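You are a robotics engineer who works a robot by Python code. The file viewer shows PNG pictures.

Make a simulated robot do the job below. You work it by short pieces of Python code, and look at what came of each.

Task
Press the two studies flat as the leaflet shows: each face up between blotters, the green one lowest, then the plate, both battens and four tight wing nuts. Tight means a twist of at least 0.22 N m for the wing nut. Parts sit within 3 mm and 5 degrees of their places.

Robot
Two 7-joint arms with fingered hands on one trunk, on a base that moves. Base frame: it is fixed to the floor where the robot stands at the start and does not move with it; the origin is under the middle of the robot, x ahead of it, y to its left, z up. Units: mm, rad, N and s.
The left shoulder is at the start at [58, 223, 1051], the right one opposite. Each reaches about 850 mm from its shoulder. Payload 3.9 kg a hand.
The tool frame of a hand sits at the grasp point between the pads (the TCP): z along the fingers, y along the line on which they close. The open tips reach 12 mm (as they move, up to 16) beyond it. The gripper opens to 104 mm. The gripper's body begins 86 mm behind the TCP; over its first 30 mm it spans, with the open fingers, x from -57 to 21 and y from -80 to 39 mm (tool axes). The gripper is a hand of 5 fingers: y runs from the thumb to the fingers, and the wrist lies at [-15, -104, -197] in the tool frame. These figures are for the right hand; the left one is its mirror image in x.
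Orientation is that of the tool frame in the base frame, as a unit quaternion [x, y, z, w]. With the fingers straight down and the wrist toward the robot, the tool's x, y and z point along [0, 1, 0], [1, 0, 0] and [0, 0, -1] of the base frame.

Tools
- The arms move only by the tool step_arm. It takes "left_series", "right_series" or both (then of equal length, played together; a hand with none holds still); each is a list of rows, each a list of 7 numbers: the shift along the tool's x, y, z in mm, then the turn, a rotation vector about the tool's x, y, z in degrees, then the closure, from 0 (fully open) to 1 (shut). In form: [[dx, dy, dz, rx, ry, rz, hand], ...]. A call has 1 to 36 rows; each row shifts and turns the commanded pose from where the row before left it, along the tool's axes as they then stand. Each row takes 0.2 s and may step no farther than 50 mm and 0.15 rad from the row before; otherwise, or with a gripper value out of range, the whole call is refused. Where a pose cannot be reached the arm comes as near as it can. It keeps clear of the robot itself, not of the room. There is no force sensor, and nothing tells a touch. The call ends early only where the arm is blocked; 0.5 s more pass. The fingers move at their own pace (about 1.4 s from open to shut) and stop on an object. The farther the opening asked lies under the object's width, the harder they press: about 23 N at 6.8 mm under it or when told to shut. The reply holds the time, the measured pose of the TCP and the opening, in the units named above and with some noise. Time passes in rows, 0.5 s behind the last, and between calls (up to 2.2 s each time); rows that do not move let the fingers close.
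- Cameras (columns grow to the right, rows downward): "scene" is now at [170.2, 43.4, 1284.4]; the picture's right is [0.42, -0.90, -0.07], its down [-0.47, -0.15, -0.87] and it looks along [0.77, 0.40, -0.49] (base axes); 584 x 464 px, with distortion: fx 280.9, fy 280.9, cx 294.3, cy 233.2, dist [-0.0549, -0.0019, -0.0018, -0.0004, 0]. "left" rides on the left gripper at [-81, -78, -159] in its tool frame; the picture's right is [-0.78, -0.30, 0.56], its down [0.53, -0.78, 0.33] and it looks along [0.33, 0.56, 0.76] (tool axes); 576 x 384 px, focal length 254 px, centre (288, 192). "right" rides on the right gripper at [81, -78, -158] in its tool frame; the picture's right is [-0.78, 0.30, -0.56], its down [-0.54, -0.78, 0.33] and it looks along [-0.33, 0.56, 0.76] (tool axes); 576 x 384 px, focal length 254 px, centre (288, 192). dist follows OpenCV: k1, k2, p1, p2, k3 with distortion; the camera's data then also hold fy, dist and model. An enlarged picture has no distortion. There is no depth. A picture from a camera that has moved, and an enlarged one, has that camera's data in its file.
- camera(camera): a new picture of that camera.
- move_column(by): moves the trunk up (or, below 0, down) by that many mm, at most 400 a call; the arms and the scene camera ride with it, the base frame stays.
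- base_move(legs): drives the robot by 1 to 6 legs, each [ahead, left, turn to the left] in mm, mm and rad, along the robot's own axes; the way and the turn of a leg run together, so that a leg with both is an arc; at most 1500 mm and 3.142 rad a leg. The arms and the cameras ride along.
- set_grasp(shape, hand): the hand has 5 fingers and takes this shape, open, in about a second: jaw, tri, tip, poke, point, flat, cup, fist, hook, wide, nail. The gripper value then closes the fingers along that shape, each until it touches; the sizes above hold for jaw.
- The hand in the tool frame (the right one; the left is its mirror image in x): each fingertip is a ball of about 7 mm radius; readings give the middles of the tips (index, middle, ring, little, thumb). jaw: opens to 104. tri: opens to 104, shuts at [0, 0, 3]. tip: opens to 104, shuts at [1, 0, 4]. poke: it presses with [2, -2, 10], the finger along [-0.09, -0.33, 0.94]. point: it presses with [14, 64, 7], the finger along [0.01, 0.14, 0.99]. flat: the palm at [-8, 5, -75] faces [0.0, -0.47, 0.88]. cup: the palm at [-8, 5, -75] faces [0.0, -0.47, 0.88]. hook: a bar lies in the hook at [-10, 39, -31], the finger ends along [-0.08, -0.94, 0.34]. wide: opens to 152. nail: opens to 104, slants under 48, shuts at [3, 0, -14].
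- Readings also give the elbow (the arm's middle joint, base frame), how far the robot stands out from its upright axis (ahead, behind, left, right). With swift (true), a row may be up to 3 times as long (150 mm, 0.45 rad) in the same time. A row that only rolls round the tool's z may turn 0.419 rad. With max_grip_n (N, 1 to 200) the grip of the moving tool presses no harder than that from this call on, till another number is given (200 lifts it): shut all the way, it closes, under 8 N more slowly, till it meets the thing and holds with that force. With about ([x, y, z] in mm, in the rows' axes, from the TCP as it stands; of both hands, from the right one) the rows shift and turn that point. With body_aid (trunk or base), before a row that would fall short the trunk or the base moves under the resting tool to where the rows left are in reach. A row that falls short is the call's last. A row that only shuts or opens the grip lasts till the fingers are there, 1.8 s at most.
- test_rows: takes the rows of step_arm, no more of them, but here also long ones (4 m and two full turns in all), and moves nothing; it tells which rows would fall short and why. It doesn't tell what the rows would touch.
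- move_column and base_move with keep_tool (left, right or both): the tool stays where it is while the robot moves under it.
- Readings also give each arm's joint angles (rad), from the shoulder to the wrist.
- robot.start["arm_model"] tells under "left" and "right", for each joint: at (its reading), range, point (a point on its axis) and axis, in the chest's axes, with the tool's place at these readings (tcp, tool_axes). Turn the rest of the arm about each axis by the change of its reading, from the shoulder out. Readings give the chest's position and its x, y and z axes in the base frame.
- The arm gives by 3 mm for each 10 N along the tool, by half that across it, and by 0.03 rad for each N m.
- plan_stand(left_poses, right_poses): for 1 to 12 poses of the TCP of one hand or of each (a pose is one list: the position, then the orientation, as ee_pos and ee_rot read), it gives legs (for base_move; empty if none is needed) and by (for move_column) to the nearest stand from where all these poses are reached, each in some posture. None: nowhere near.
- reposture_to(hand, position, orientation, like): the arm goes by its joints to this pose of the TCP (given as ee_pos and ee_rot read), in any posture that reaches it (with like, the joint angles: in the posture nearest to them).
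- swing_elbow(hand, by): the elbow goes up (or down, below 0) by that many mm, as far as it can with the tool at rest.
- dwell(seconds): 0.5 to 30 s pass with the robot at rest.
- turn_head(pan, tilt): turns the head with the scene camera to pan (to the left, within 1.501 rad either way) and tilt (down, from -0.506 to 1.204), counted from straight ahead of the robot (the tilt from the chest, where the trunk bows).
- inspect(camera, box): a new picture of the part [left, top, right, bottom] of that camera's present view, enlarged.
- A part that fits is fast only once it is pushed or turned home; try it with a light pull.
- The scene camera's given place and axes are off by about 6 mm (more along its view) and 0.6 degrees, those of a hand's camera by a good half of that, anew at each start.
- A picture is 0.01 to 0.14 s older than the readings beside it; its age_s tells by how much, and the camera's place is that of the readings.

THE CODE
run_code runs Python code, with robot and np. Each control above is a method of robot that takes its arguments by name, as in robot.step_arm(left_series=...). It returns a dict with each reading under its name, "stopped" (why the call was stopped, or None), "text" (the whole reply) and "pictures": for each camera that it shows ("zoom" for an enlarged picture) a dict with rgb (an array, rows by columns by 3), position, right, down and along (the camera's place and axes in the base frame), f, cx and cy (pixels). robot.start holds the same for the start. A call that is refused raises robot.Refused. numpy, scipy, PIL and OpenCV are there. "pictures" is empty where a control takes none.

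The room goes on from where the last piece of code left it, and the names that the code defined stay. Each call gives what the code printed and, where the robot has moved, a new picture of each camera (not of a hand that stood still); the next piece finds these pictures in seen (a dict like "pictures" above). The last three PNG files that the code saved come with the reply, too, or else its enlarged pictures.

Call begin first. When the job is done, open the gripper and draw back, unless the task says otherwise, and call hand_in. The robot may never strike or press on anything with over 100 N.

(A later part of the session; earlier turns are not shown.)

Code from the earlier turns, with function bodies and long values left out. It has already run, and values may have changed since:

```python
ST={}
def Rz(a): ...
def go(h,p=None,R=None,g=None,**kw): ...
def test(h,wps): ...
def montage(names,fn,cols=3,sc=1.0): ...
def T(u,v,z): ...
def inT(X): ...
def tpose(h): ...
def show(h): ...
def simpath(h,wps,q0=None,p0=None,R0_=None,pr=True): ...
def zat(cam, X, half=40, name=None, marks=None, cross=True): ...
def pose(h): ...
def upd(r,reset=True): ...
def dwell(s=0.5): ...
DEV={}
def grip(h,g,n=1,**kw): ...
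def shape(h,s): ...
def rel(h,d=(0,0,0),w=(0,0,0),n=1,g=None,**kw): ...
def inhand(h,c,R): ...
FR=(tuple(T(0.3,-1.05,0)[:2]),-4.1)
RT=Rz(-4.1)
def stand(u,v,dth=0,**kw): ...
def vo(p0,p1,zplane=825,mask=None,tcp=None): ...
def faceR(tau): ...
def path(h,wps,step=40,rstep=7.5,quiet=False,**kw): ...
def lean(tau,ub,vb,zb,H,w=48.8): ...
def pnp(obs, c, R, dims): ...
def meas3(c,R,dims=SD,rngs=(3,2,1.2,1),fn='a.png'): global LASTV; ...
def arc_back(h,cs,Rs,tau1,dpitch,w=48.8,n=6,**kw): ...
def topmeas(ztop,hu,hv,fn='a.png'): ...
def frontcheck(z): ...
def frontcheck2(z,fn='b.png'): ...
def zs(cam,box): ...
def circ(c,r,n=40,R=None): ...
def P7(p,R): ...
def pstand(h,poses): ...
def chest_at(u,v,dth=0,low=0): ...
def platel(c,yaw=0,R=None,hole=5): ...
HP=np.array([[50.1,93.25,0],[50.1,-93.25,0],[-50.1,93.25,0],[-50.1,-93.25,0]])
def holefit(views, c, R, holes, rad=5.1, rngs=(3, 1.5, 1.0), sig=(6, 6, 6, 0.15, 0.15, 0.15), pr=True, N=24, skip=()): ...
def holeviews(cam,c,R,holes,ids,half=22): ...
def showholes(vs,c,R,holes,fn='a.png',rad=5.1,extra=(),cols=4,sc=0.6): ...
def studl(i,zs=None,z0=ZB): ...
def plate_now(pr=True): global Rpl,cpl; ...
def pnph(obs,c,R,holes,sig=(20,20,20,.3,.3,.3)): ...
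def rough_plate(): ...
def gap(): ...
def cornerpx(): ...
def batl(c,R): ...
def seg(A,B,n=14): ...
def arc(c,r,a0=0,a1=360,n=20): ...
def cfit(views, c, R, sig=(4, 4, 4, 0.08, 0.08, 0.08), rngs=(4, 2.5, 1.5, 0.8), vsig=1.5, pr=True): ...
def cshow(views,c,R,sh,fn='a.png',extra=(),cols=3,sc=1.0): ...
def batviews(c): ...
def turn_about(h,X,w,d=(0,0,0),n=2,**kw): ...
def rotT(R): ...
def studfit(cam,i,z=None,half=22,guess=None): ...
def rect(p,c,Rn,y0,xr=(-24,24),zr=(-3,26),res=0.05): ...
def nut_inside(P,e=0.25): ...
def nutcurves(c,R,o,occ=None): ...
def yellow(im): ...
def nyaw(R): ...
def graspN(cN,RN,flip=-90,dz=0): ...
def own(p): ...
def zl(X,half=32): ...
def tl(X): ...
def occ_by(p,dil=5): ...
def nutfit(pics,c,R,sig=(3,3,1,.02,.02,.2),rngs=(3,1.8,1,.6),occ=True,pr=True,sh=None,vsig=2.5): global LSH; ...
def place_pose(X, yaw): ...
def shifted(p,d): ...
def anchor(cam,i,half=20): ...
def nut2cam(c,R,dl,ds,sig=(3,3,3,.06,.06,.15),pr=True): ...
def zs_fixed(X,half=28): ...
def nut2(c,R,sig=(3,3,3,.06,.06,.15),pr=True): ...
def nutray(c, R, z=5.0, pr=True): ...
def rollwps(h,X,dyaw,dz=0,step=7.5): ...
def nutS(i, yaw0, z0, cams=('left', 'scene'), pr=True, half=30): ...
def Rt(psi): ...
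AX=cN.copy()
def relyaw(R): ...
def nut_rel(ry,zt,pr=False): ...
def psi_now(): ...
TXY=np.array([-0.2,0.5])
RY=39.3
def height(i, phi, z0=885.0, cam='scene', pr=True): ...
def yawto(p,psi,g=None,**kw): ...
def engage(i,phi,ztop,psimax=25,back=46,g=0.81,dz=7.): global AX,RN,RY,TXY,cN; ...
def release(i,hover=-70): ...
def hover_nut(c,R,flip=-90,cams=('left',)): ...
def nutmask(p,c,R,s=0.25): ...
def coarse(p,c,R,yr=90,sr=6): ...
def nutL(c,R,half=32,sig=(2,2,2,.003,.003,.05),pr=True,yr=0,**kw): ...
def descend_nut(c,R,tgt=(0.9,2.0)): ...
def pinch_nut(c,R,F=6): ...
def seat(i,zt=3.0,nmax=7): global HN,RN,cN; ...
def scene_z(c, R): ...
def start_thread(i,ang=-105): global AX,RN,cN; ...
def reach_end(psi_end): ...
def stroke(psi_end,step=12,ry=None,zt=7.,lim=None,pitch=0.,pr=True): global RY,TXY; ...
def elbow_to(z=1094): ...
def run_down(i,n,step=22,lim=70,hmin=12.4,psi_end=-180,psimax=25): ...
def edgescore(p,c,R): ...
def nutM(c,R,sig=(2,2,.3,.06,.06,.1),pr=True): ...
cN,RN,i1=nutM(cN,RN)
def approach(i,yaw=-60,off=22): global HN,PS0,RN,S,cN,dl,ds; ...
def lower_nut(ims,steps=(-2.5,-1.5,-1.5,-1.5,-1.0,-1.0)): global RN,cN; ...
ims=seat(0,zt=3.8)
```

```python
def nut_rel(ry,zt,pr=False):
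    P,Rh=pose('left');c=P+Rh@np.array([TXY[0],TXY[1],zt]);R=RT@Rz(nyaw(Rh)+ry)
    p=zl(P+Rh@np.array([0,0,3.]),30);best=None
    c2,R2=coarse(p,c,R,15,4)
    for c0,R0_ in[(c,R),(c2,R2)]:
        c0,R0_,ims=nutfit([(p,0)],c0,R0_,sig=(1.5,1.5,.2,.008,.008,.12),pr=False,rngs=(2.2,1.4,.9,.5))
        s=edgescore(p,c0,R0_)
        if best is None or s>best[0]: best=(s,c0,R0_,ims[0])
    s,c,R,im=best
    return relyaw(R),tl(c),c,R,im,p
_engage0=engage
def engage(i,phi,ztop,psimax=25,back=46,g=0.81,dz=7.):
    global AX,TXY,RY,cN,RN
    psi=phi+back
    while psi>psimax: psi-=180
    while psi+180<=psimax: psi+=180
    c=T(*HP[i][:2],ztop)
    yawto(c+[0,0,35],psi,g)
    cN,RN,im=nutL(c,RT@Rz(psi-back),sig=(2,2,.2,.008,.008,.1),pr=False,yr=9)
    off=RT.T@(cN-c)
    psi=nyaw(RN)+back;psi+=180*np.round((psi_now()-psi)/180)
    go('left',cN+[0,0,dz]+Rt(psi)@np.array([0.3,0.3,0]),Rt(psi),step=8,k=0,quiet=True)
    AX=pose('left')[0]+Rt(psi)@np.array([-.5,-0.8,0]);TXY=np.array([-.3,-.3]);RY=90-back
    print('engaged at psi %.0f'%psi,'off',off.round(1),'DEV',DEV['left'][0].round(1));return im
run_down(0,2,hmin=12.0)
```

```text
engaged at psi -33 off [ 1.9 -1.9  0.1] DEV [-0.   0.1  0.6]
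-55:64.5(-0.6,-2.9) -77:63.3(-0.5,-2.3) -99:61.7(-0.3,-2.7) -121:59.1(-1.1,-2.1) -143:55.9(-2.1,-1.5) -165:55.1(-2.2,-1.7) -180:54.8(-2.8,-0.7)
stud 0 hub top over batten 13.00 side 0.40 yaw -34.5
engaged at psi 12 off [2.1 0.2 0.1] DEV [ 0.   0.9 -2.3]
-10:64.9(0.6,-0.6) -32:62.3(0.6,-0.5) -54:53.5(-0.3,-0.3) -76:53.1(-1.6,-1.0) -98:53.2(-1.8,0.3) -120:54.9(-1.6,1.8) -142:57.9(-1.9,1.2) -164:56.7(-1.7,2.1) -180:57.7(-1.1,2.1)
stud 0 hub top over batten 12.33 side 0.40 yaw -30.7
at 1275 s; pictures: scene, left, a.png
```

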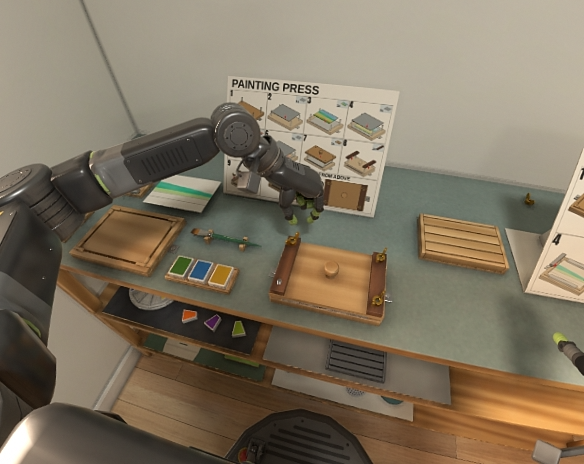

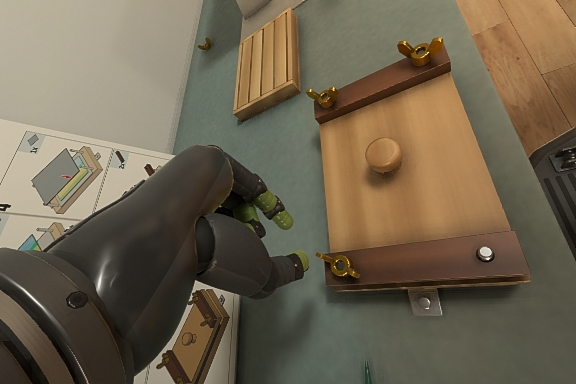

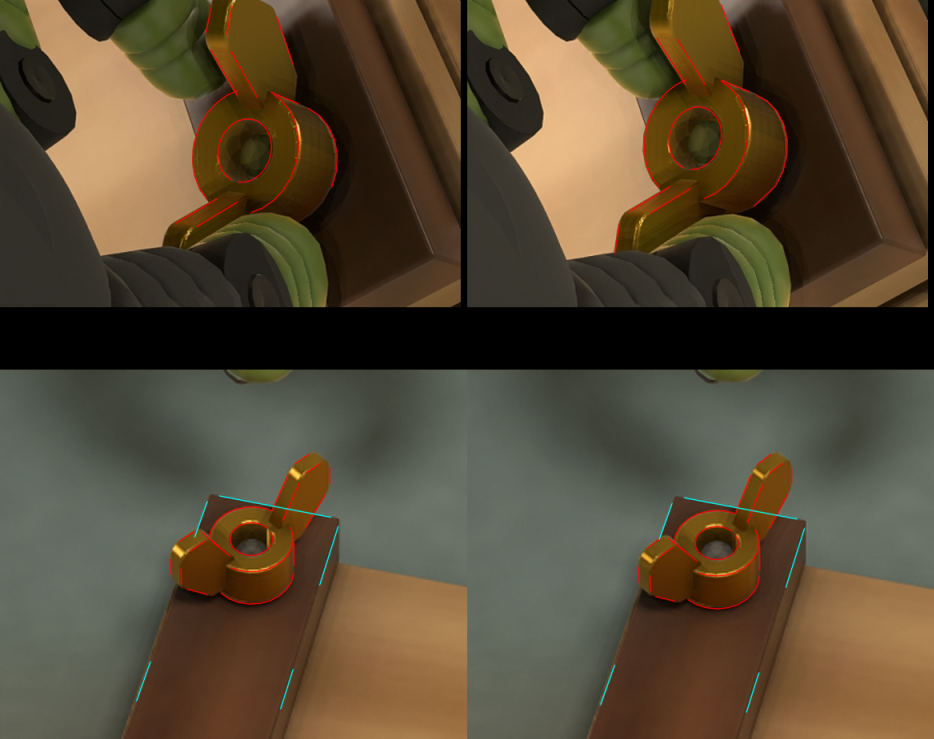

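```python
yawto(T(70,76,970),-60)
shape('left','tri');grip('left',0.69)
stand(-412,-392,0)
go('left',T(170,-290,960),Rt(-60),step=30)
upd(robot.base_move(legs=[[0.,0.,float(np.radians(-55))]],keep_tool='left'))
upd(robot.move_column(by=-85,keep_tool='left'));show('left');print(ST['trunk travel left (down, up)'],inT([*ST['robot x, y, heading'][:2],0]),np.degrees(ST['robot x, y, heading'][2])-FR[1])
upd(robot.turn_head(pan=0.9,tilt=0.55),False)
wps=[(T(300,-300,950),Rt(-70)),(T(360,-350,930),Rt(-83)),(T(375,-430,900),Rt(-83))]
w2=[(T(388,-500,873),Rt(-83)),(T(388,-500,830),Rt(-83))]
simpath('left',wps+w2);test('left',wps+w2)
```

```text
base [677.2, 232.7, -0.076] chest [666.2, 232.1, 1146.1]
T stand [-412.9 -394.8    0. ]
left T [ 171.1 -289.1  959.9] x [ 0.868  0.497 -0.002] y [ 0.497 -0.868  0.001] z [-0.001 -0.002 -1.   ] open 32.0 q [ 1.48  0.59 -1.27  1.35  1.61 -1.14 -0.35] elb [-103.   -5. 1104.]
left T [ 173.4 -288.1  961.1] x [ 0.868  0.496 -0.004] y [ 0.496 -0.868  0.001] z [-0.003 -0.003 -1.   ] open 32.0 q [ 1.43  2.32 -1.14  2.03  2.08 -1.05 -0.38] elb [-104.  -10. 1127.]
[-176.0, 215.0] [-412.233 -395.015    0.   ] -55.143836016527125
[ 300. -300.  950.] err 0.0 mg 0.41 [ 1.59  1.88 -1.2   1.45  1.99 -1.31 -0.69] wr [ 278. -197. 1147.] el [  16.  -64. 1074.]
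[ 360. -350.  930.] err 0.0 mg 0.55 [ 1.58  1.55 -1.14  1.02  1.97 -1.46 -1.  ] wr [ 362. -245. 1127.] el [  84. -145. 1060.]
[ 375. -430.  900.] err 0.0 mg 0.61 [ 1.5   1.38 -1.1   0.96  1.91 -1.36 -0.94] wr [ 377. -325. 1097.] el [ 108. -195. 1047.]
[ 388. -500.  873.] err 0.0 mg 0.69 [ 1.49  1.18 -1.06  0.81  1.82 -1.31 -0.93] wr [ 390. -395. 1070.] el [ 124. -255. 1032.]
[ 388. -500.  830.] err 0.0 mg 0.77 [ 1.36  1.17 -1.    0.8   1.84 -1.24 -0.98] wr [ 390. -395. 1027.] el [ 122. -254. 1014.]
every row is in reach
left fingertips at the last pose, as now bent (base frame): [[1461.0, 46.0, 825.0], [1478.0, 47.0, 825.0], [1492.0, 77.0, 884.0], [1503.0, 79.0, 891.0], [1466.0, 93.0, 826.0]]
at 1295 s; pictures: scene, right, left
```

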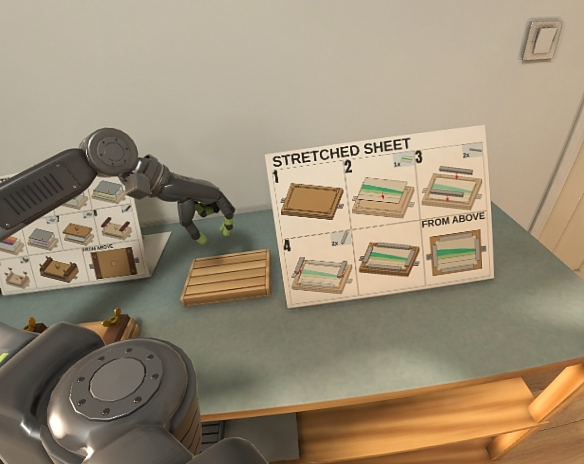

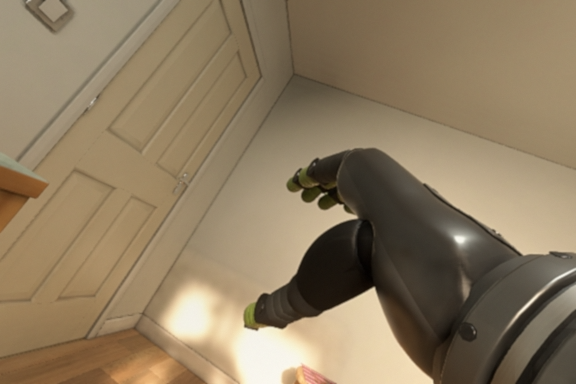

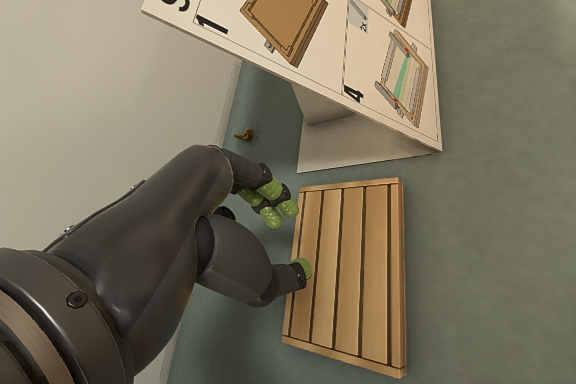

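```python
path('left',wps,step=25,rstep=5)
s1=zat('scene',T(250,-390,1030),150)
go('left',T(384,-470,885),Rt(-83),step=15)
s2=zat('scene',T(250,-390,1030),150)
montage([s1['rgb'],s2['rgb'],zl(T(390,-502,828),60)['rgb']],'a.png')
```

```text
left T [ 373.1 -430.7  898.2] x [0.993 0.121 0.   ] y [ 0.121 -0.993 -0.001] z [-0.     0.001 -1.   ] open 32.0 q [ 1.38  1.39 -0.94  1.    1.87 -1.37 -0.92] elb [ 108. -193. 1041.]
left T [ 384.  -470.3  885.6] x [ 0.993  0.122 -0.001] y [ 0.122 -0.993 -0.001] z [-0.001  0.001 -1.   ] open 32.0 q [ 1.42  1.26 -0.94  0.9   1.79 -1.37 -0.91] elb [ 119. -232. 1030.]
at 1300 s; pictures: scene, left, a.png
```

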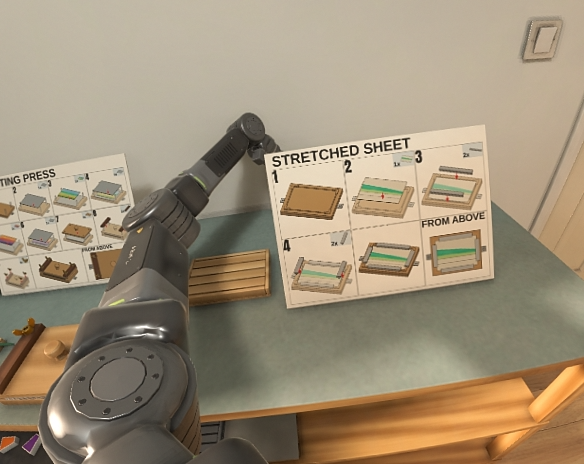

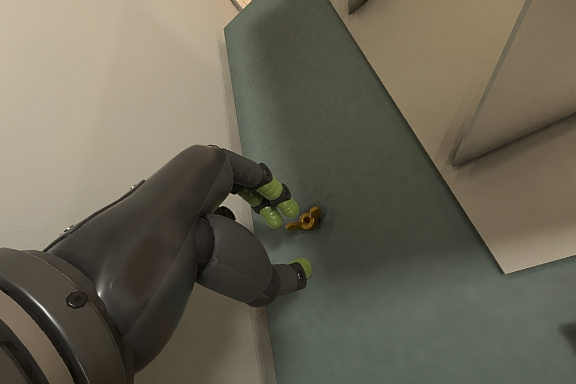

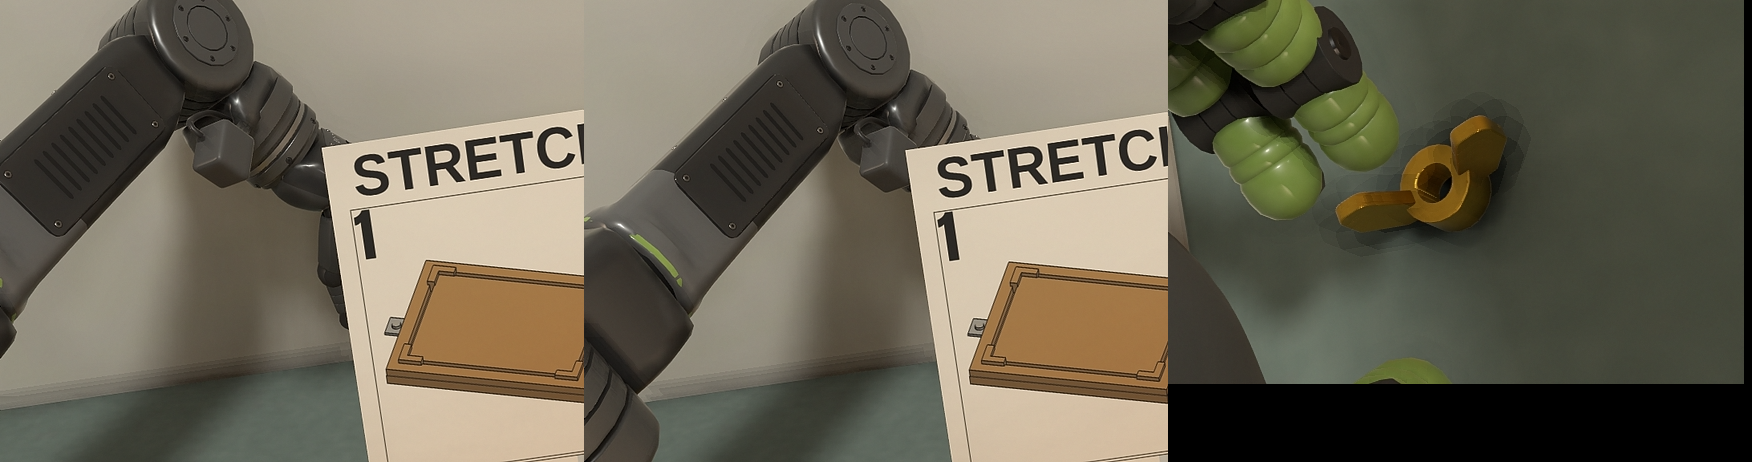

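```python
cN,RN,im=nutL(T(390,-502,827.5),RT@Rz(7),half=36,sig=(2,2,.5,.003,.003,.1),yr=15)
Rg=Rt(nyaw(RN)-90);go('left',cN-Rg@np.array([.9,2,35]),Rg,0.74,step=12,k=0)
cN,RN,im=nutL(cN,RN,sig=(2,2,.5,.003,.003,.1),yr=9)
go('left',cN-Rg@np.array([.9,2,20]),Rg,step=10,k=0);cN,RN,im=nutL(cN,RN,sig=(2,2,.5,.003,.003,.1),yr=9)
cN,RN,i1=descend_nut(cN,RN)
cN,RN,i2=pinch_nut(cN,RN)
dwell(1.5);cN,RN,i3=nutM(cN,RN)
montage([i1,i2,i3],'a.png',cols=3)
```

```text
nut T [ 390.88 -504.02  827.9 ] in tool [ 2.72 34.32 57.65] axis(tool) [-0.    -0.001 -1.   ] rel yaw 0.8
left T [ 389.7 -502.2  862.9] x [0.991 0.136 0.   ] y [ 0.136 -0.991 -0.   ] z [-0. -0. -1.] open 26.9 q [ 1.41  1.17 -0.94  0.82  1.75 -1.32 -0.92] elb [ 128. -259. 1022.]
nut T [ 390.11 -503.7   828.38] in tool [ 0.18  1.58 34.51] axis(tool) [ 0.001 -0.    -1.   ] rel yaw -0.0
left T [ 388.9 -501.8  848.4] x [0.991 0.136 0.   ] y [ 0.136 -0.991 -0.   ] z [-0. -0. -1.] open 26.7 q [ 1.37  1.18 -0.93  0.83  1.77 -1.29 -0.93] elb [ 123. -255. 1014.]
nut T [ 390.06 -503.72  828.77] in tool [ 0.85  2.01 19.62] axis(tool) [ 0.002  0.    -1.   ] rel yaw -0.1
nut T [ 390.01 -504.44  829.15] in tool [ 0.76  2.7  15.61] axis(tool) [ 0.002  0.001 -1.   ] rel yaw -0.1
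nut T [ 389.41 -504.83  829.53] in tool [0.25 2.31 5.62] axis(tool) [ 0.002  0.001 -1.   ] rel yaw 0.1
nut T [ 389.63 -504.29  830.34] in tool [1.2  1.5  3.81] axis(tool) [ 0.003  0.001 -1.   ] rel yaw -0.1
nut T [ 389.24 -504.45  829.08] in tool [0.78 1.61 4.17] axis(tool) [ 0.003  0.    -1.   ] rel yaw -0.1
nut T [ 388.9  -504.39  829.23] in tool [0.46 1.5  3.12] axis(tool) [ 0.003  0.001 -1.   ] rel yaw 0.1
nut T [ 389.05 -503.88  829.04] in tool [0.68 1.02 2.42] axis(tool) [ 0.003  0.001 -1.   ] rel yaw -0.1
nut T [ 389.   -503.66  828.29] in tool [0.65 0.79 2.27] axis(tool) [ 0.003  0.001 -1.   ] rel yaw 0.0
nut T [ 389.37 -503.15  827.88] in tool [1.09 0.33 1.78] axis(tool) [ 0.004  0.001 -1.   ] rel yaw -0.2
lag 1.7 [ 388.2 -503.   829.7] [ 1.3 -2.3  3.5]
nut T [ 389.39 -502.99  829.  ] in tool [1.13 0.17 1.7 ] axis(tool) [ 0.005  0.001 -1.   ] rel yaw -0.1
nut T [ 387.32 -502.42  829.86] in tool [-0.85 -0.66  0.85] axis(tool) [ 0.065  0.113 -0.991] rel yaw 2.4
6.2 [[-9.0, 8.9, 4.0], [8.1, 10.1, 3.8], [-0.5, -14.9, 4.0]]
nut T [ 387.93 -501.32  845.27] in tool [-0.1  -1.67  1.44] axis(tool) [ 0.082  0.141 -0.987] rel yaw -5.8
score 21.5 in tool [ 0.25 -1.93  1.57] axis(tool) [ 0.086  0.06  -0.994] rel yaw 4.5
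at 1311 s; pictures: scene, left, a.png
```

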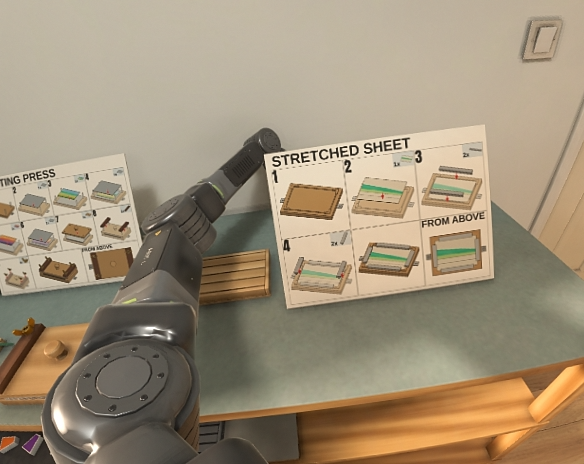

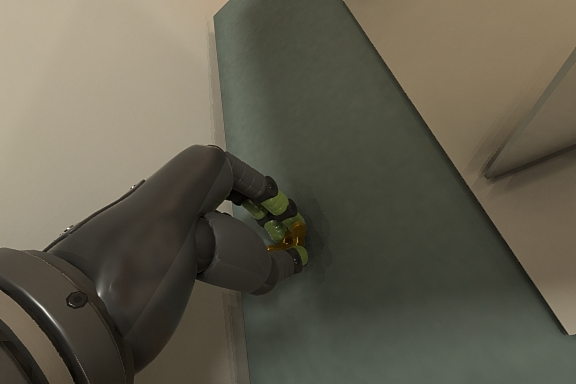

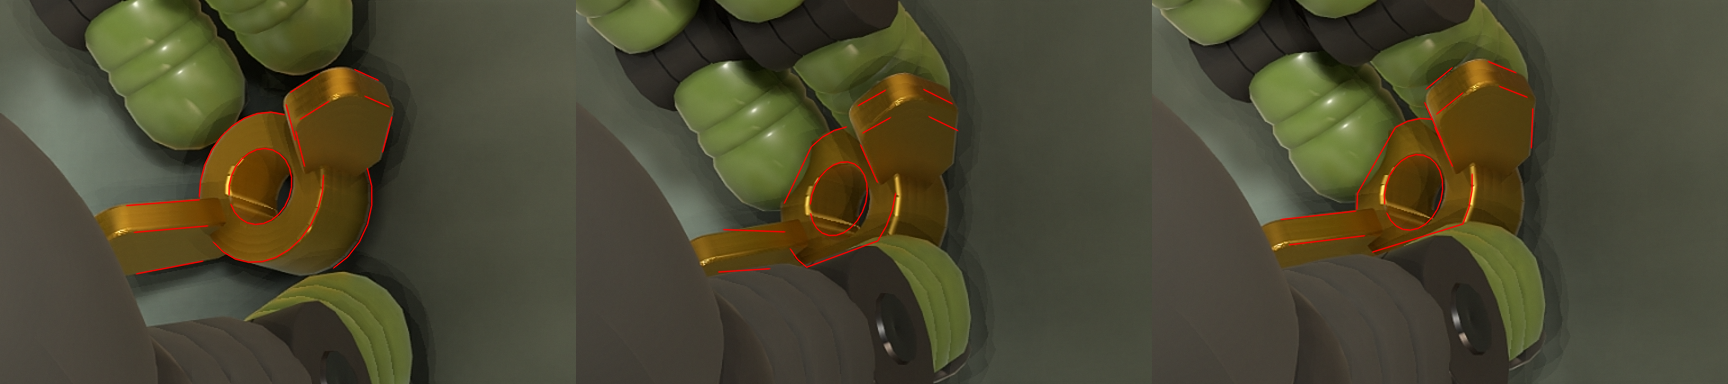

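```python
import inspect as _i
HN=inhand('left',cN,RN);print(HN[0].round(2))
show('left');show('right')
p0,R0=tpose('left')
path('left',[(T(385,-490,885),pose('left')[1],None),(T(375,-430,900),Rt(-83),None),(T(350,-340,920),Rt(-83),None),(T(290,-295,935),Rt(-75),None),(T(170,-280,945),Rt(-70),None)],step=20,k=0)
print(ST['left_opening'])
```

```text
[ 0.25 -1.93  1.57]
left T [ 388.2 -503.   846.7] x [0.991 0.134 0.   ] y [ 0.134 -0.991 -0.   ] z [-0. -0. -1.] open 6.1 q [ 1.35  1.18 -0.92  0.84  1.77 -1.29 -0.92] elb [ 125. -255. 1015.]
right T [-486.4 -876.   896.7] x [0.82  0.573 0.004] y [ 0.203 -0.297  0.933] z [ 0.535 -0.764 -0.36 ] open 92.0 q [-0.92  0.66  0.43  2.5  -1.79 -0.49  2.46] elb [-853. -513.  919.]
left T [ 170. -280.  945.] x [0.94  0.342 0.   ] y [ 0.342 -0.94  -0.   ] z [-0. -0. -1.] open 5.6 q [ 1.41  2.32 -1.19  1.97  2.21 -1.08 -0.66] elb [ -98.   -8. 1128.]
5.6
at 1316 s; pictures: scene, left
```

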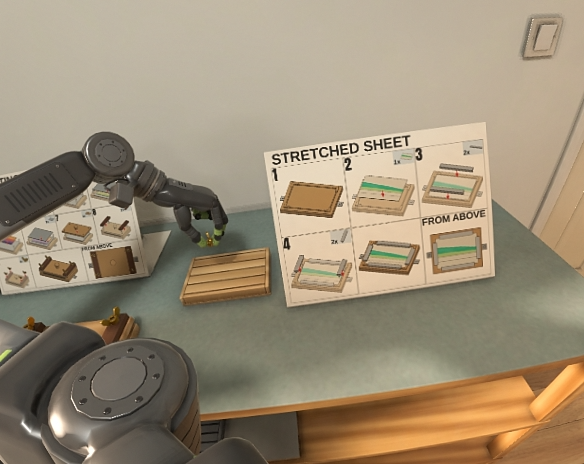

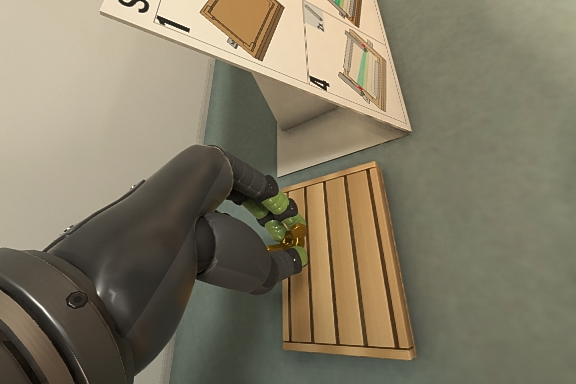

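```python
r=upd(robot.move_column(by=85,keep_tool='left'));show('left');show('right')
print(r['text'][:900])
```

```text
left T [ 171.2 -280.4  945.1] x [ 0.94   0.342 -0.003] y [ 0.342 -0.94   0.006] z [-0.001 -0.006 -1.   ] open 5.4 q [ 1.35  2.21 -1.48  1.98  2.07 -0.84 -0.67] elb [ -88.    7. 1198.]
right T [-486.3 -876.7  981.2] x [0.819 0.573 0.005] y [ 0.201 -0.296  0.934] z [ 0.537 -0.764 -0.358] open 92.0 q [-0.83  0.63  0.37  2.45 -1.69 -0.37  2.33] elb [-849. -503.  965.]
time_s: 1318.2
left_ee_pos: [1267.9, 305.0, 945.1]
left_ee_rot: [0.99, 0.138, -0.001, 0.003]
left_opening: 5.4
left_shape: tri
left_fingertips: [[-9.2, 7.6, 4.0], [7.9, 10.6, 4.9], [24.7, -4.4, -64.9], [37.4, -4.4, -70.5], [-1.0, -14.6, 3.6]]
left_joint angles: [1.351, 2.208, -1.475, 1.983, 2.066, -0.836, -0.672]
left_elbow: [1030.0, 609.9, 1197.5]
right_ee_pos: [569.5, -242.8, 981.2]
right_ee_rot: [0.795, 0.218, 0.153, 0.546]
right_opening: 92.0
right_shape: wide
right_fingertips: [[5.7, 54.5, 4.5], [-10.9, 53.0, 3.9], [-27.1, 53.8, 0.1], [-42.8, 54.3, -16.7], [0.0, -54.1, 2.7]]
right_joint angles: [-0.826, 0.628, 0.368, 2.447, -1.691, -0.374, 2.334]
right_elbow: [234.7, 155.4, 964.6]
trunk travel left (down, up): [-261.0, 130.0]
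robot x, y, heading: [677.8, 232.4, -1.034]
stands out: [385.0, 390.0, 640.0, 496.0]
chest position: [672.1, 245.5, 1145.9]
chest axes: [[0.5101, -0.858, -0.05
at 1318 s; pictures: scene, right
```

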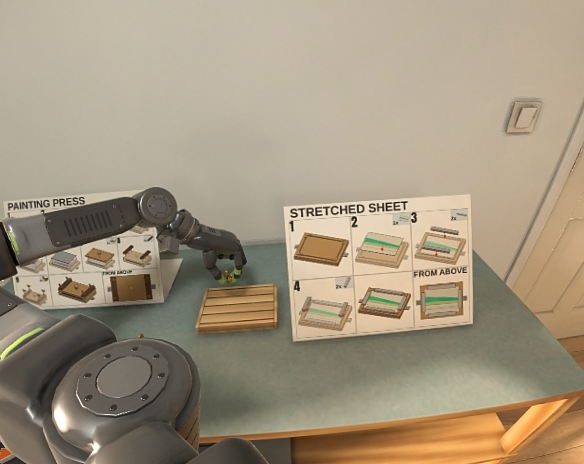

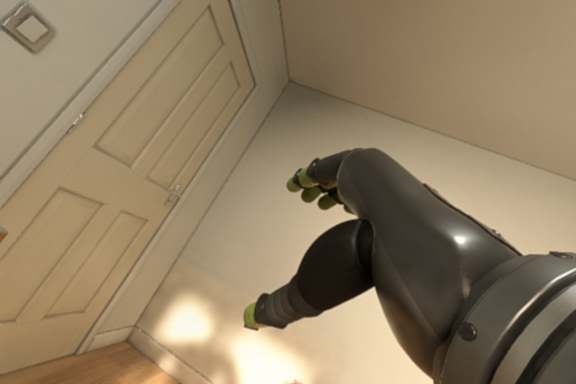

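```python
r=upd(robot.base_move(legs=[[0.,0.,float(np.radians(55))]],keep_tool='left'));show('left');show('right')
print(ST['robot x, y, heading'],inT([*ST['robot x, y, heading'][:2],0]), np.degrees(ST['robot x, y, heading'][2])-FR[1], ST['trunk travel left (down, up)'])
```

```text
left T [ 168.1 -265.7  946.4] x [0.929 0.37  0.002] y [ 0.37  -0.929  0.   ] z [ 0.002  0.    -1.   ] open 5.3 q [ 1.44  0.58 -1.24  1.27  1.7  -1.19 -0.61] elb [-113.   -2. 1099.]
right T [ -50.3 -726.3  980.9] x [-0.026  1.     0.006] y [0.358 0.004 0.934] z [ 0.933  0.026 -0.358] open 92.0 q [-0.83  0.63  0.37  2.45 -1.7  -0.38  2.34] elb [-565. -824.  968.]
[677.7, 236.7, -0.049] [-412.64  -390.733    0.   ] 1.2925068038589655 [-262.0, 129.0]
at 1327 s; pictures: scene, right, left
```

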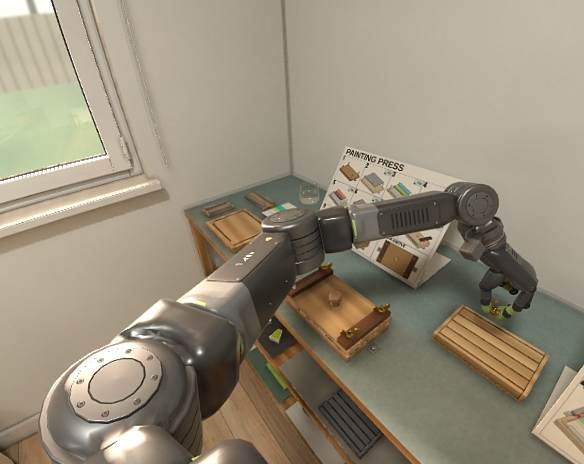

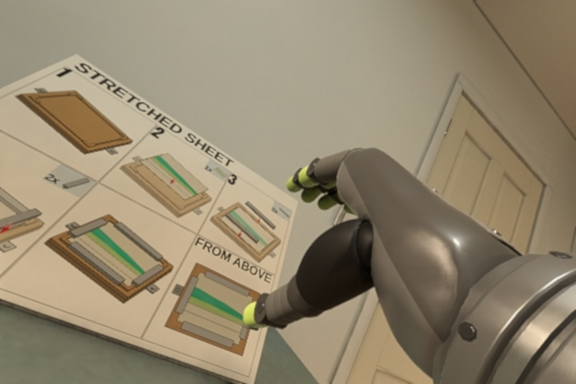

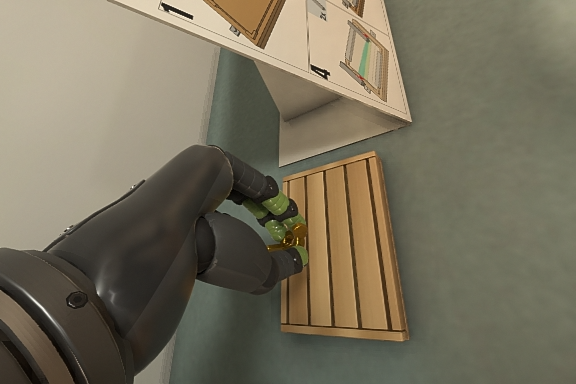

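```python
yawto(T(-20,-250,945),-60);show('left')
stand(-440,-23,0);upd(robot.turn_head(pan=0.3,tilt=0.9),False);show('left');show('right')
```

```text
left T [ -20. -250.  945.] x [ 0.866  0.5   -0.   ] y [ 0.5   -0.866 -0.   ] z [-0.  0. -1.] open 5.3 q [ 1.35  1.03 -1.24  2.17  1.47 -1.08  0.04] elb [-217.  106. 1101.]
base [681.5, 598.9, -0.077] chest [665.9, 600.1, 1147.0]
T stand [-434.7  -29.2    0. ]
left T [-41.9 106.  945.8] x [0.881 0.473 0.003] y [ 0.473 -0.881 -0.003] z [ 0.001  0.004 -1.   ] open 5.3 q [ 1.35  1.04 -1.24  2.17  1.47 -1.08  0.03] elb [-231.  464. 1102.]
right T [ -87.4 -369.3  981.9] x [0.007 1.    0.006] y [ 0.356 -0.008  0.934] z [ 0.934 -0.004 -0.356] open 92.0 q [-0.83  0.63  0.37  2.44 -1.7  -0.38  2.35] elb [-606. -453.  969.]
at 1333 s; pictures: scene, right, left
```

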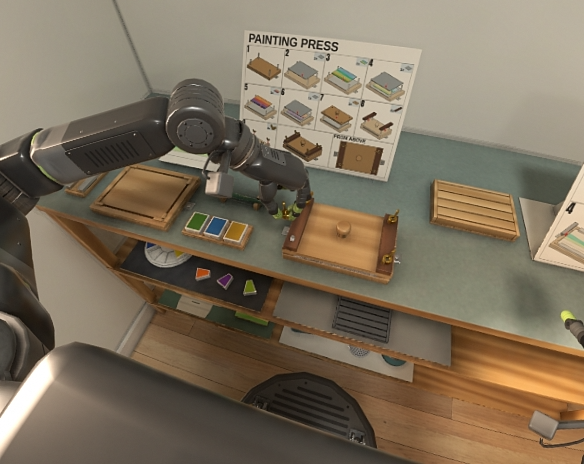

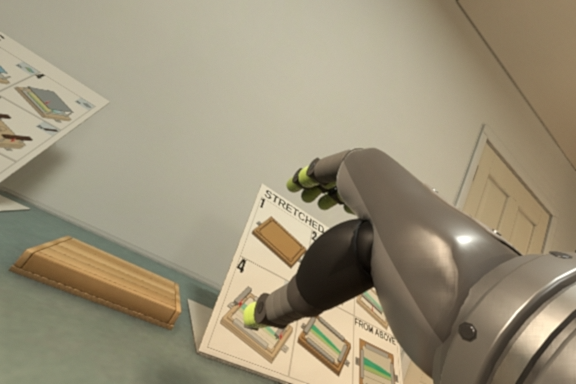

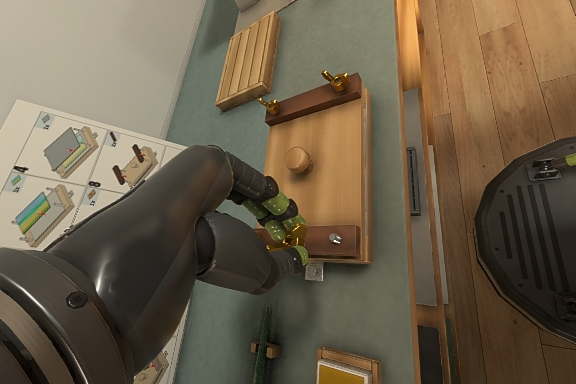

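```python
approach(2);print(HN[0].round(2),'axis',(RT.T@RN[:,2]).round(3),'nut',inT(cN).round(2))
```

```text
score 20.5 in tool [ 0.87 -2.    1.71] axis(tool) [ 0.035  0.013 -0.999] rel yaw 2.3
left T [-27.9  91.1 899.7] x [0.865 0.5   0.035] y [ 0.5   -0.866  0.013] z [ 0.037  0.007 -0.999] open 5.5 q [ 1.25  0.98 -1.3   2.13  1.29 -0.99  0.08] elb [-217.  455. 1078.]
score 24.0 in tool [ 0.57 -1.97  1.76] axis(tool) [ 0.071  0.021 -0.997] rel yaw 1.7
dl [ 0.857  1.767 -0.   ] ds [-0.701  1.863  0.   ]
top [-26.45  94.67 896.61] bottom [-26.67  94.64 886.21] axis [0.021 0.003 1.   ] yaw 32.5 in tool [ 1.34 -1.33  3.13] tcp [-27.9  91.1 899.7] DEV [ 0.1  1.8 -0. ]
[ 0.87 -2.    1.71] axis [0.021 0.003 1.   ] nut [-26.45  94.67 896.61]
at 1335 s; pictures: scene, left, a.png
```

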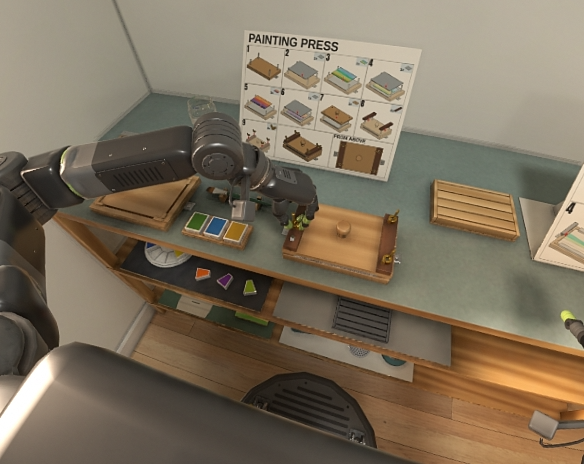

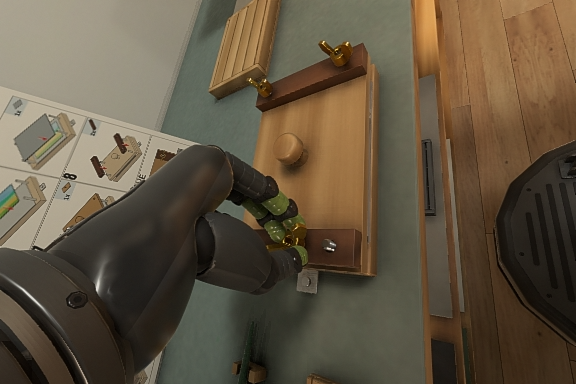

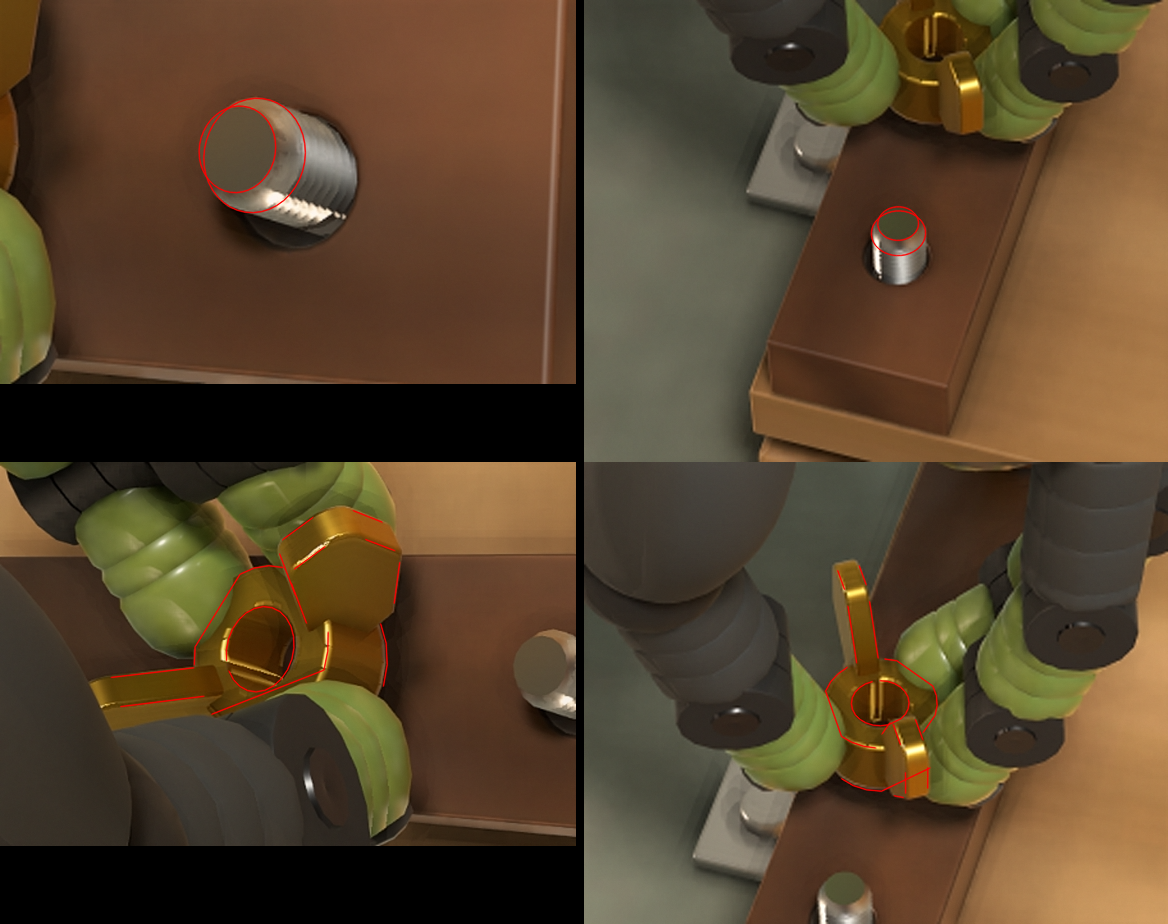

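```python
ims=seat(2,zt=3.3);lower_nut(ims)
```

```text
move [-23.49  -1.38  -4.13]
top [-50.06  93.17 893.82] bottom [-50.48  93.13 883.43] axis [0.04  0.004 0.999] yaw 32.8 in tool [ 1.17 -1.28  3.29] tcp [-51.4  89.7 897.1] DEV [-0.   2.6  1.7]
scene top [-50.69  94.97 892.93] axis [ 0.091 -0.025  0.996] tcp [-51.1  89.8 894.6] [-0.4  0.2  1.6]
scene top [-50.92  95.61 892.96] axis [ 0.096 -0.052  0.994] tcp [-51.1  89.8 893.1] [1.4 1.  0.8]
at 1338 s; pictures: scene, left, a.png
```

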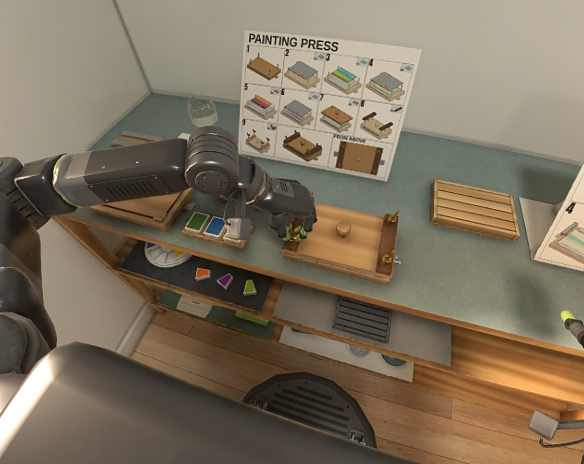

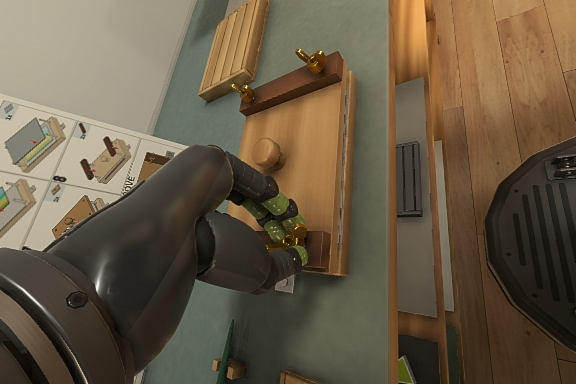

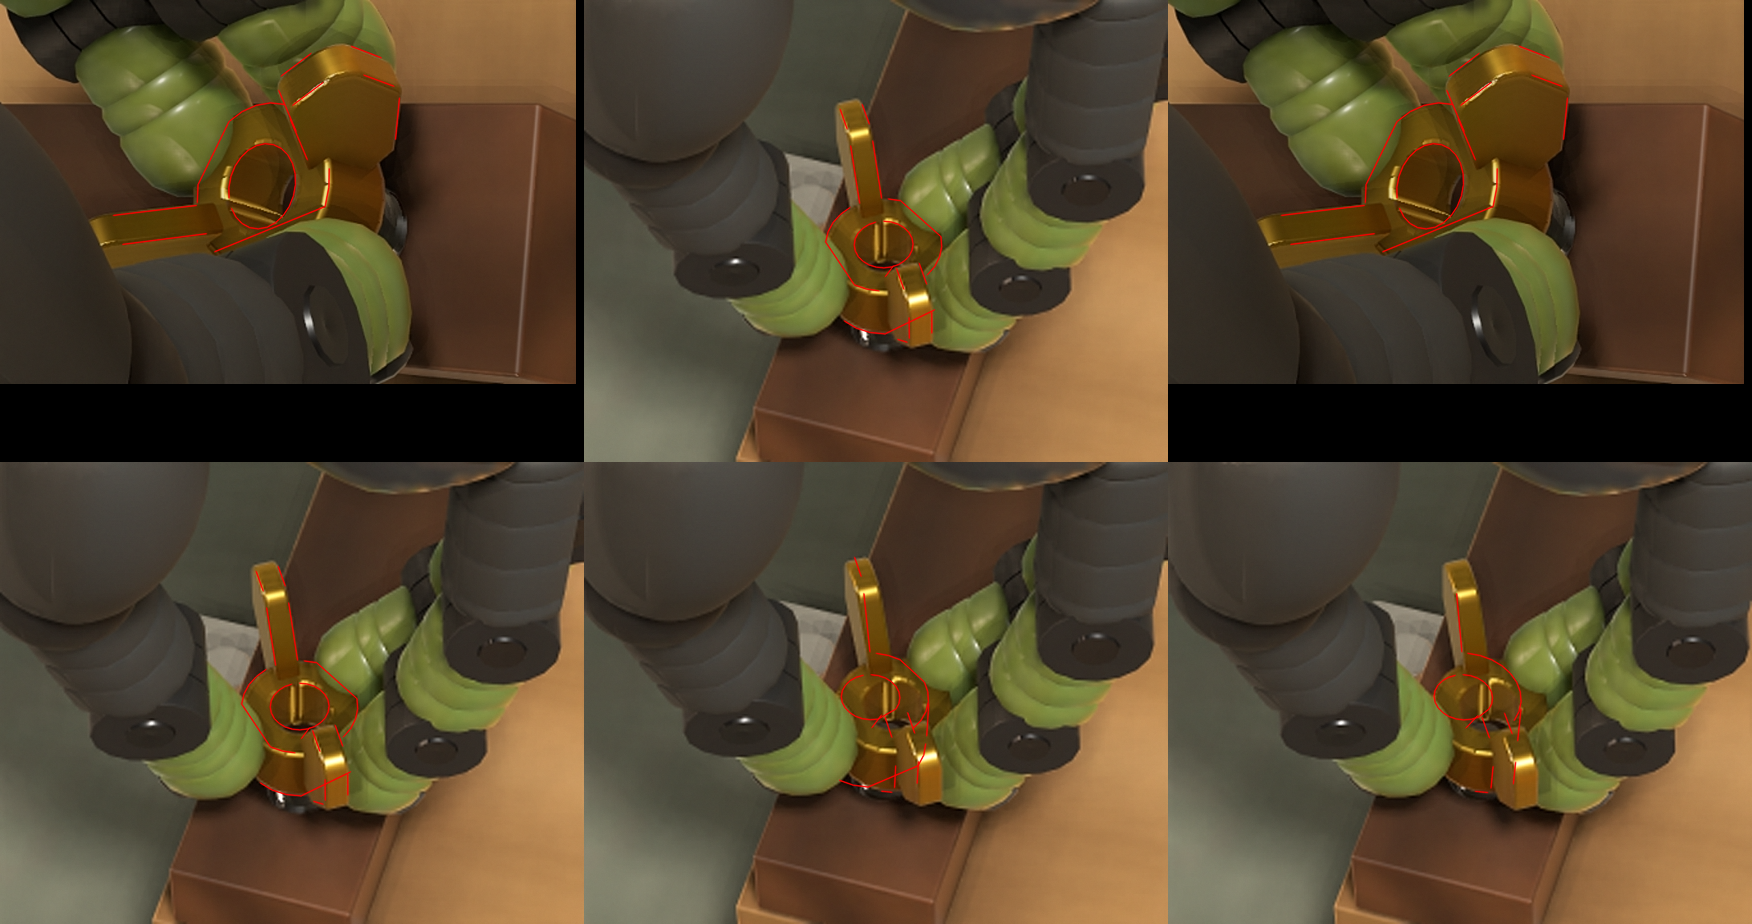

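```python
c0=T(-49.9,93.25,889.8);R0=RT@Rz(32.8)
Y,R1,im=scene_z(c0,R0);print(inT(Y).round(2),(RT.T@R1[:,2]).round(3),nyaw(R1))
c2,R2,im2=nut2(c0,R0,sig=(2,2,.5,.05,.05,.1))
montage([im]+im2,'a.png',cols=3)
```

```text
[-50.57  94.63 892.09] [0.033 0.065 0.997] 32.75796733993192
top [-47.89  92.83 887.87] bottom [-48.13  93.11 877.48] axis [ 0.023 -0.027  0.999] yaw 32.2 in tool [2.5  0.01 5.29] tcp [-51.1  89.8 893.1] DEV [1.4 1.  0.8]
at 1338 s; pictures: a.png
```

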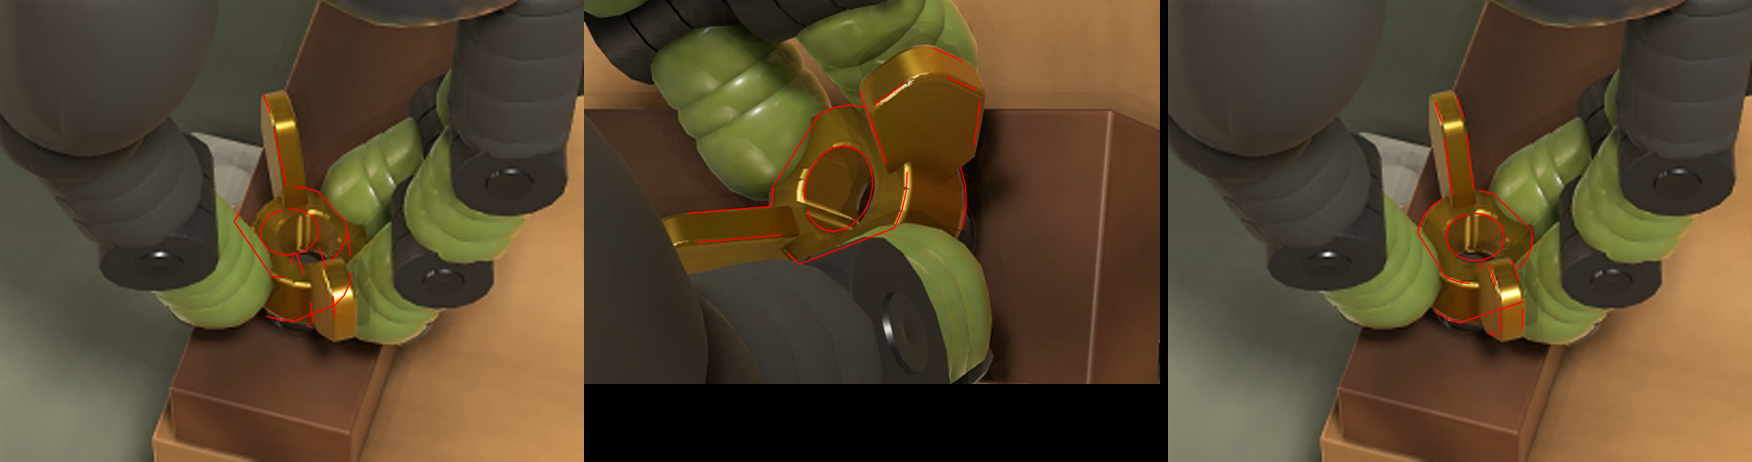

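```python
Y,R1,im=scene_z(c2,R2);print(inT(Y).round(2),(RT.T@R1[:,2]).round(3),nyaw(R1))
cN,RN=Y,R1
lower_nut([im],steps=(-1.5,-1.5,-1.0,-1.0))
```

```text
[-49.75  92.21 890.47] [ 0.01  -0.039  0.999] 32.042476410527314
scene top [-49.94  92.76 888.66] axis [ 0.034 -0.015  0.999] tcp [-51.1  89.8 891.6] [0.7 0.1 0.1]
scene top [-49.99  92.92 887.12] axis [0.01 0.   1.  ] tcp [-51.1  89.8 890.1] [0.6 0.5 0.9]
scene top [-50.06  93.13 886.93] axis [ 0.014 -0.002  1.   ] tcp [-51.1  89.8 889.1] [0.1 0.4 1.8]
at 1341 s; pictures: scene, left, a.png
```

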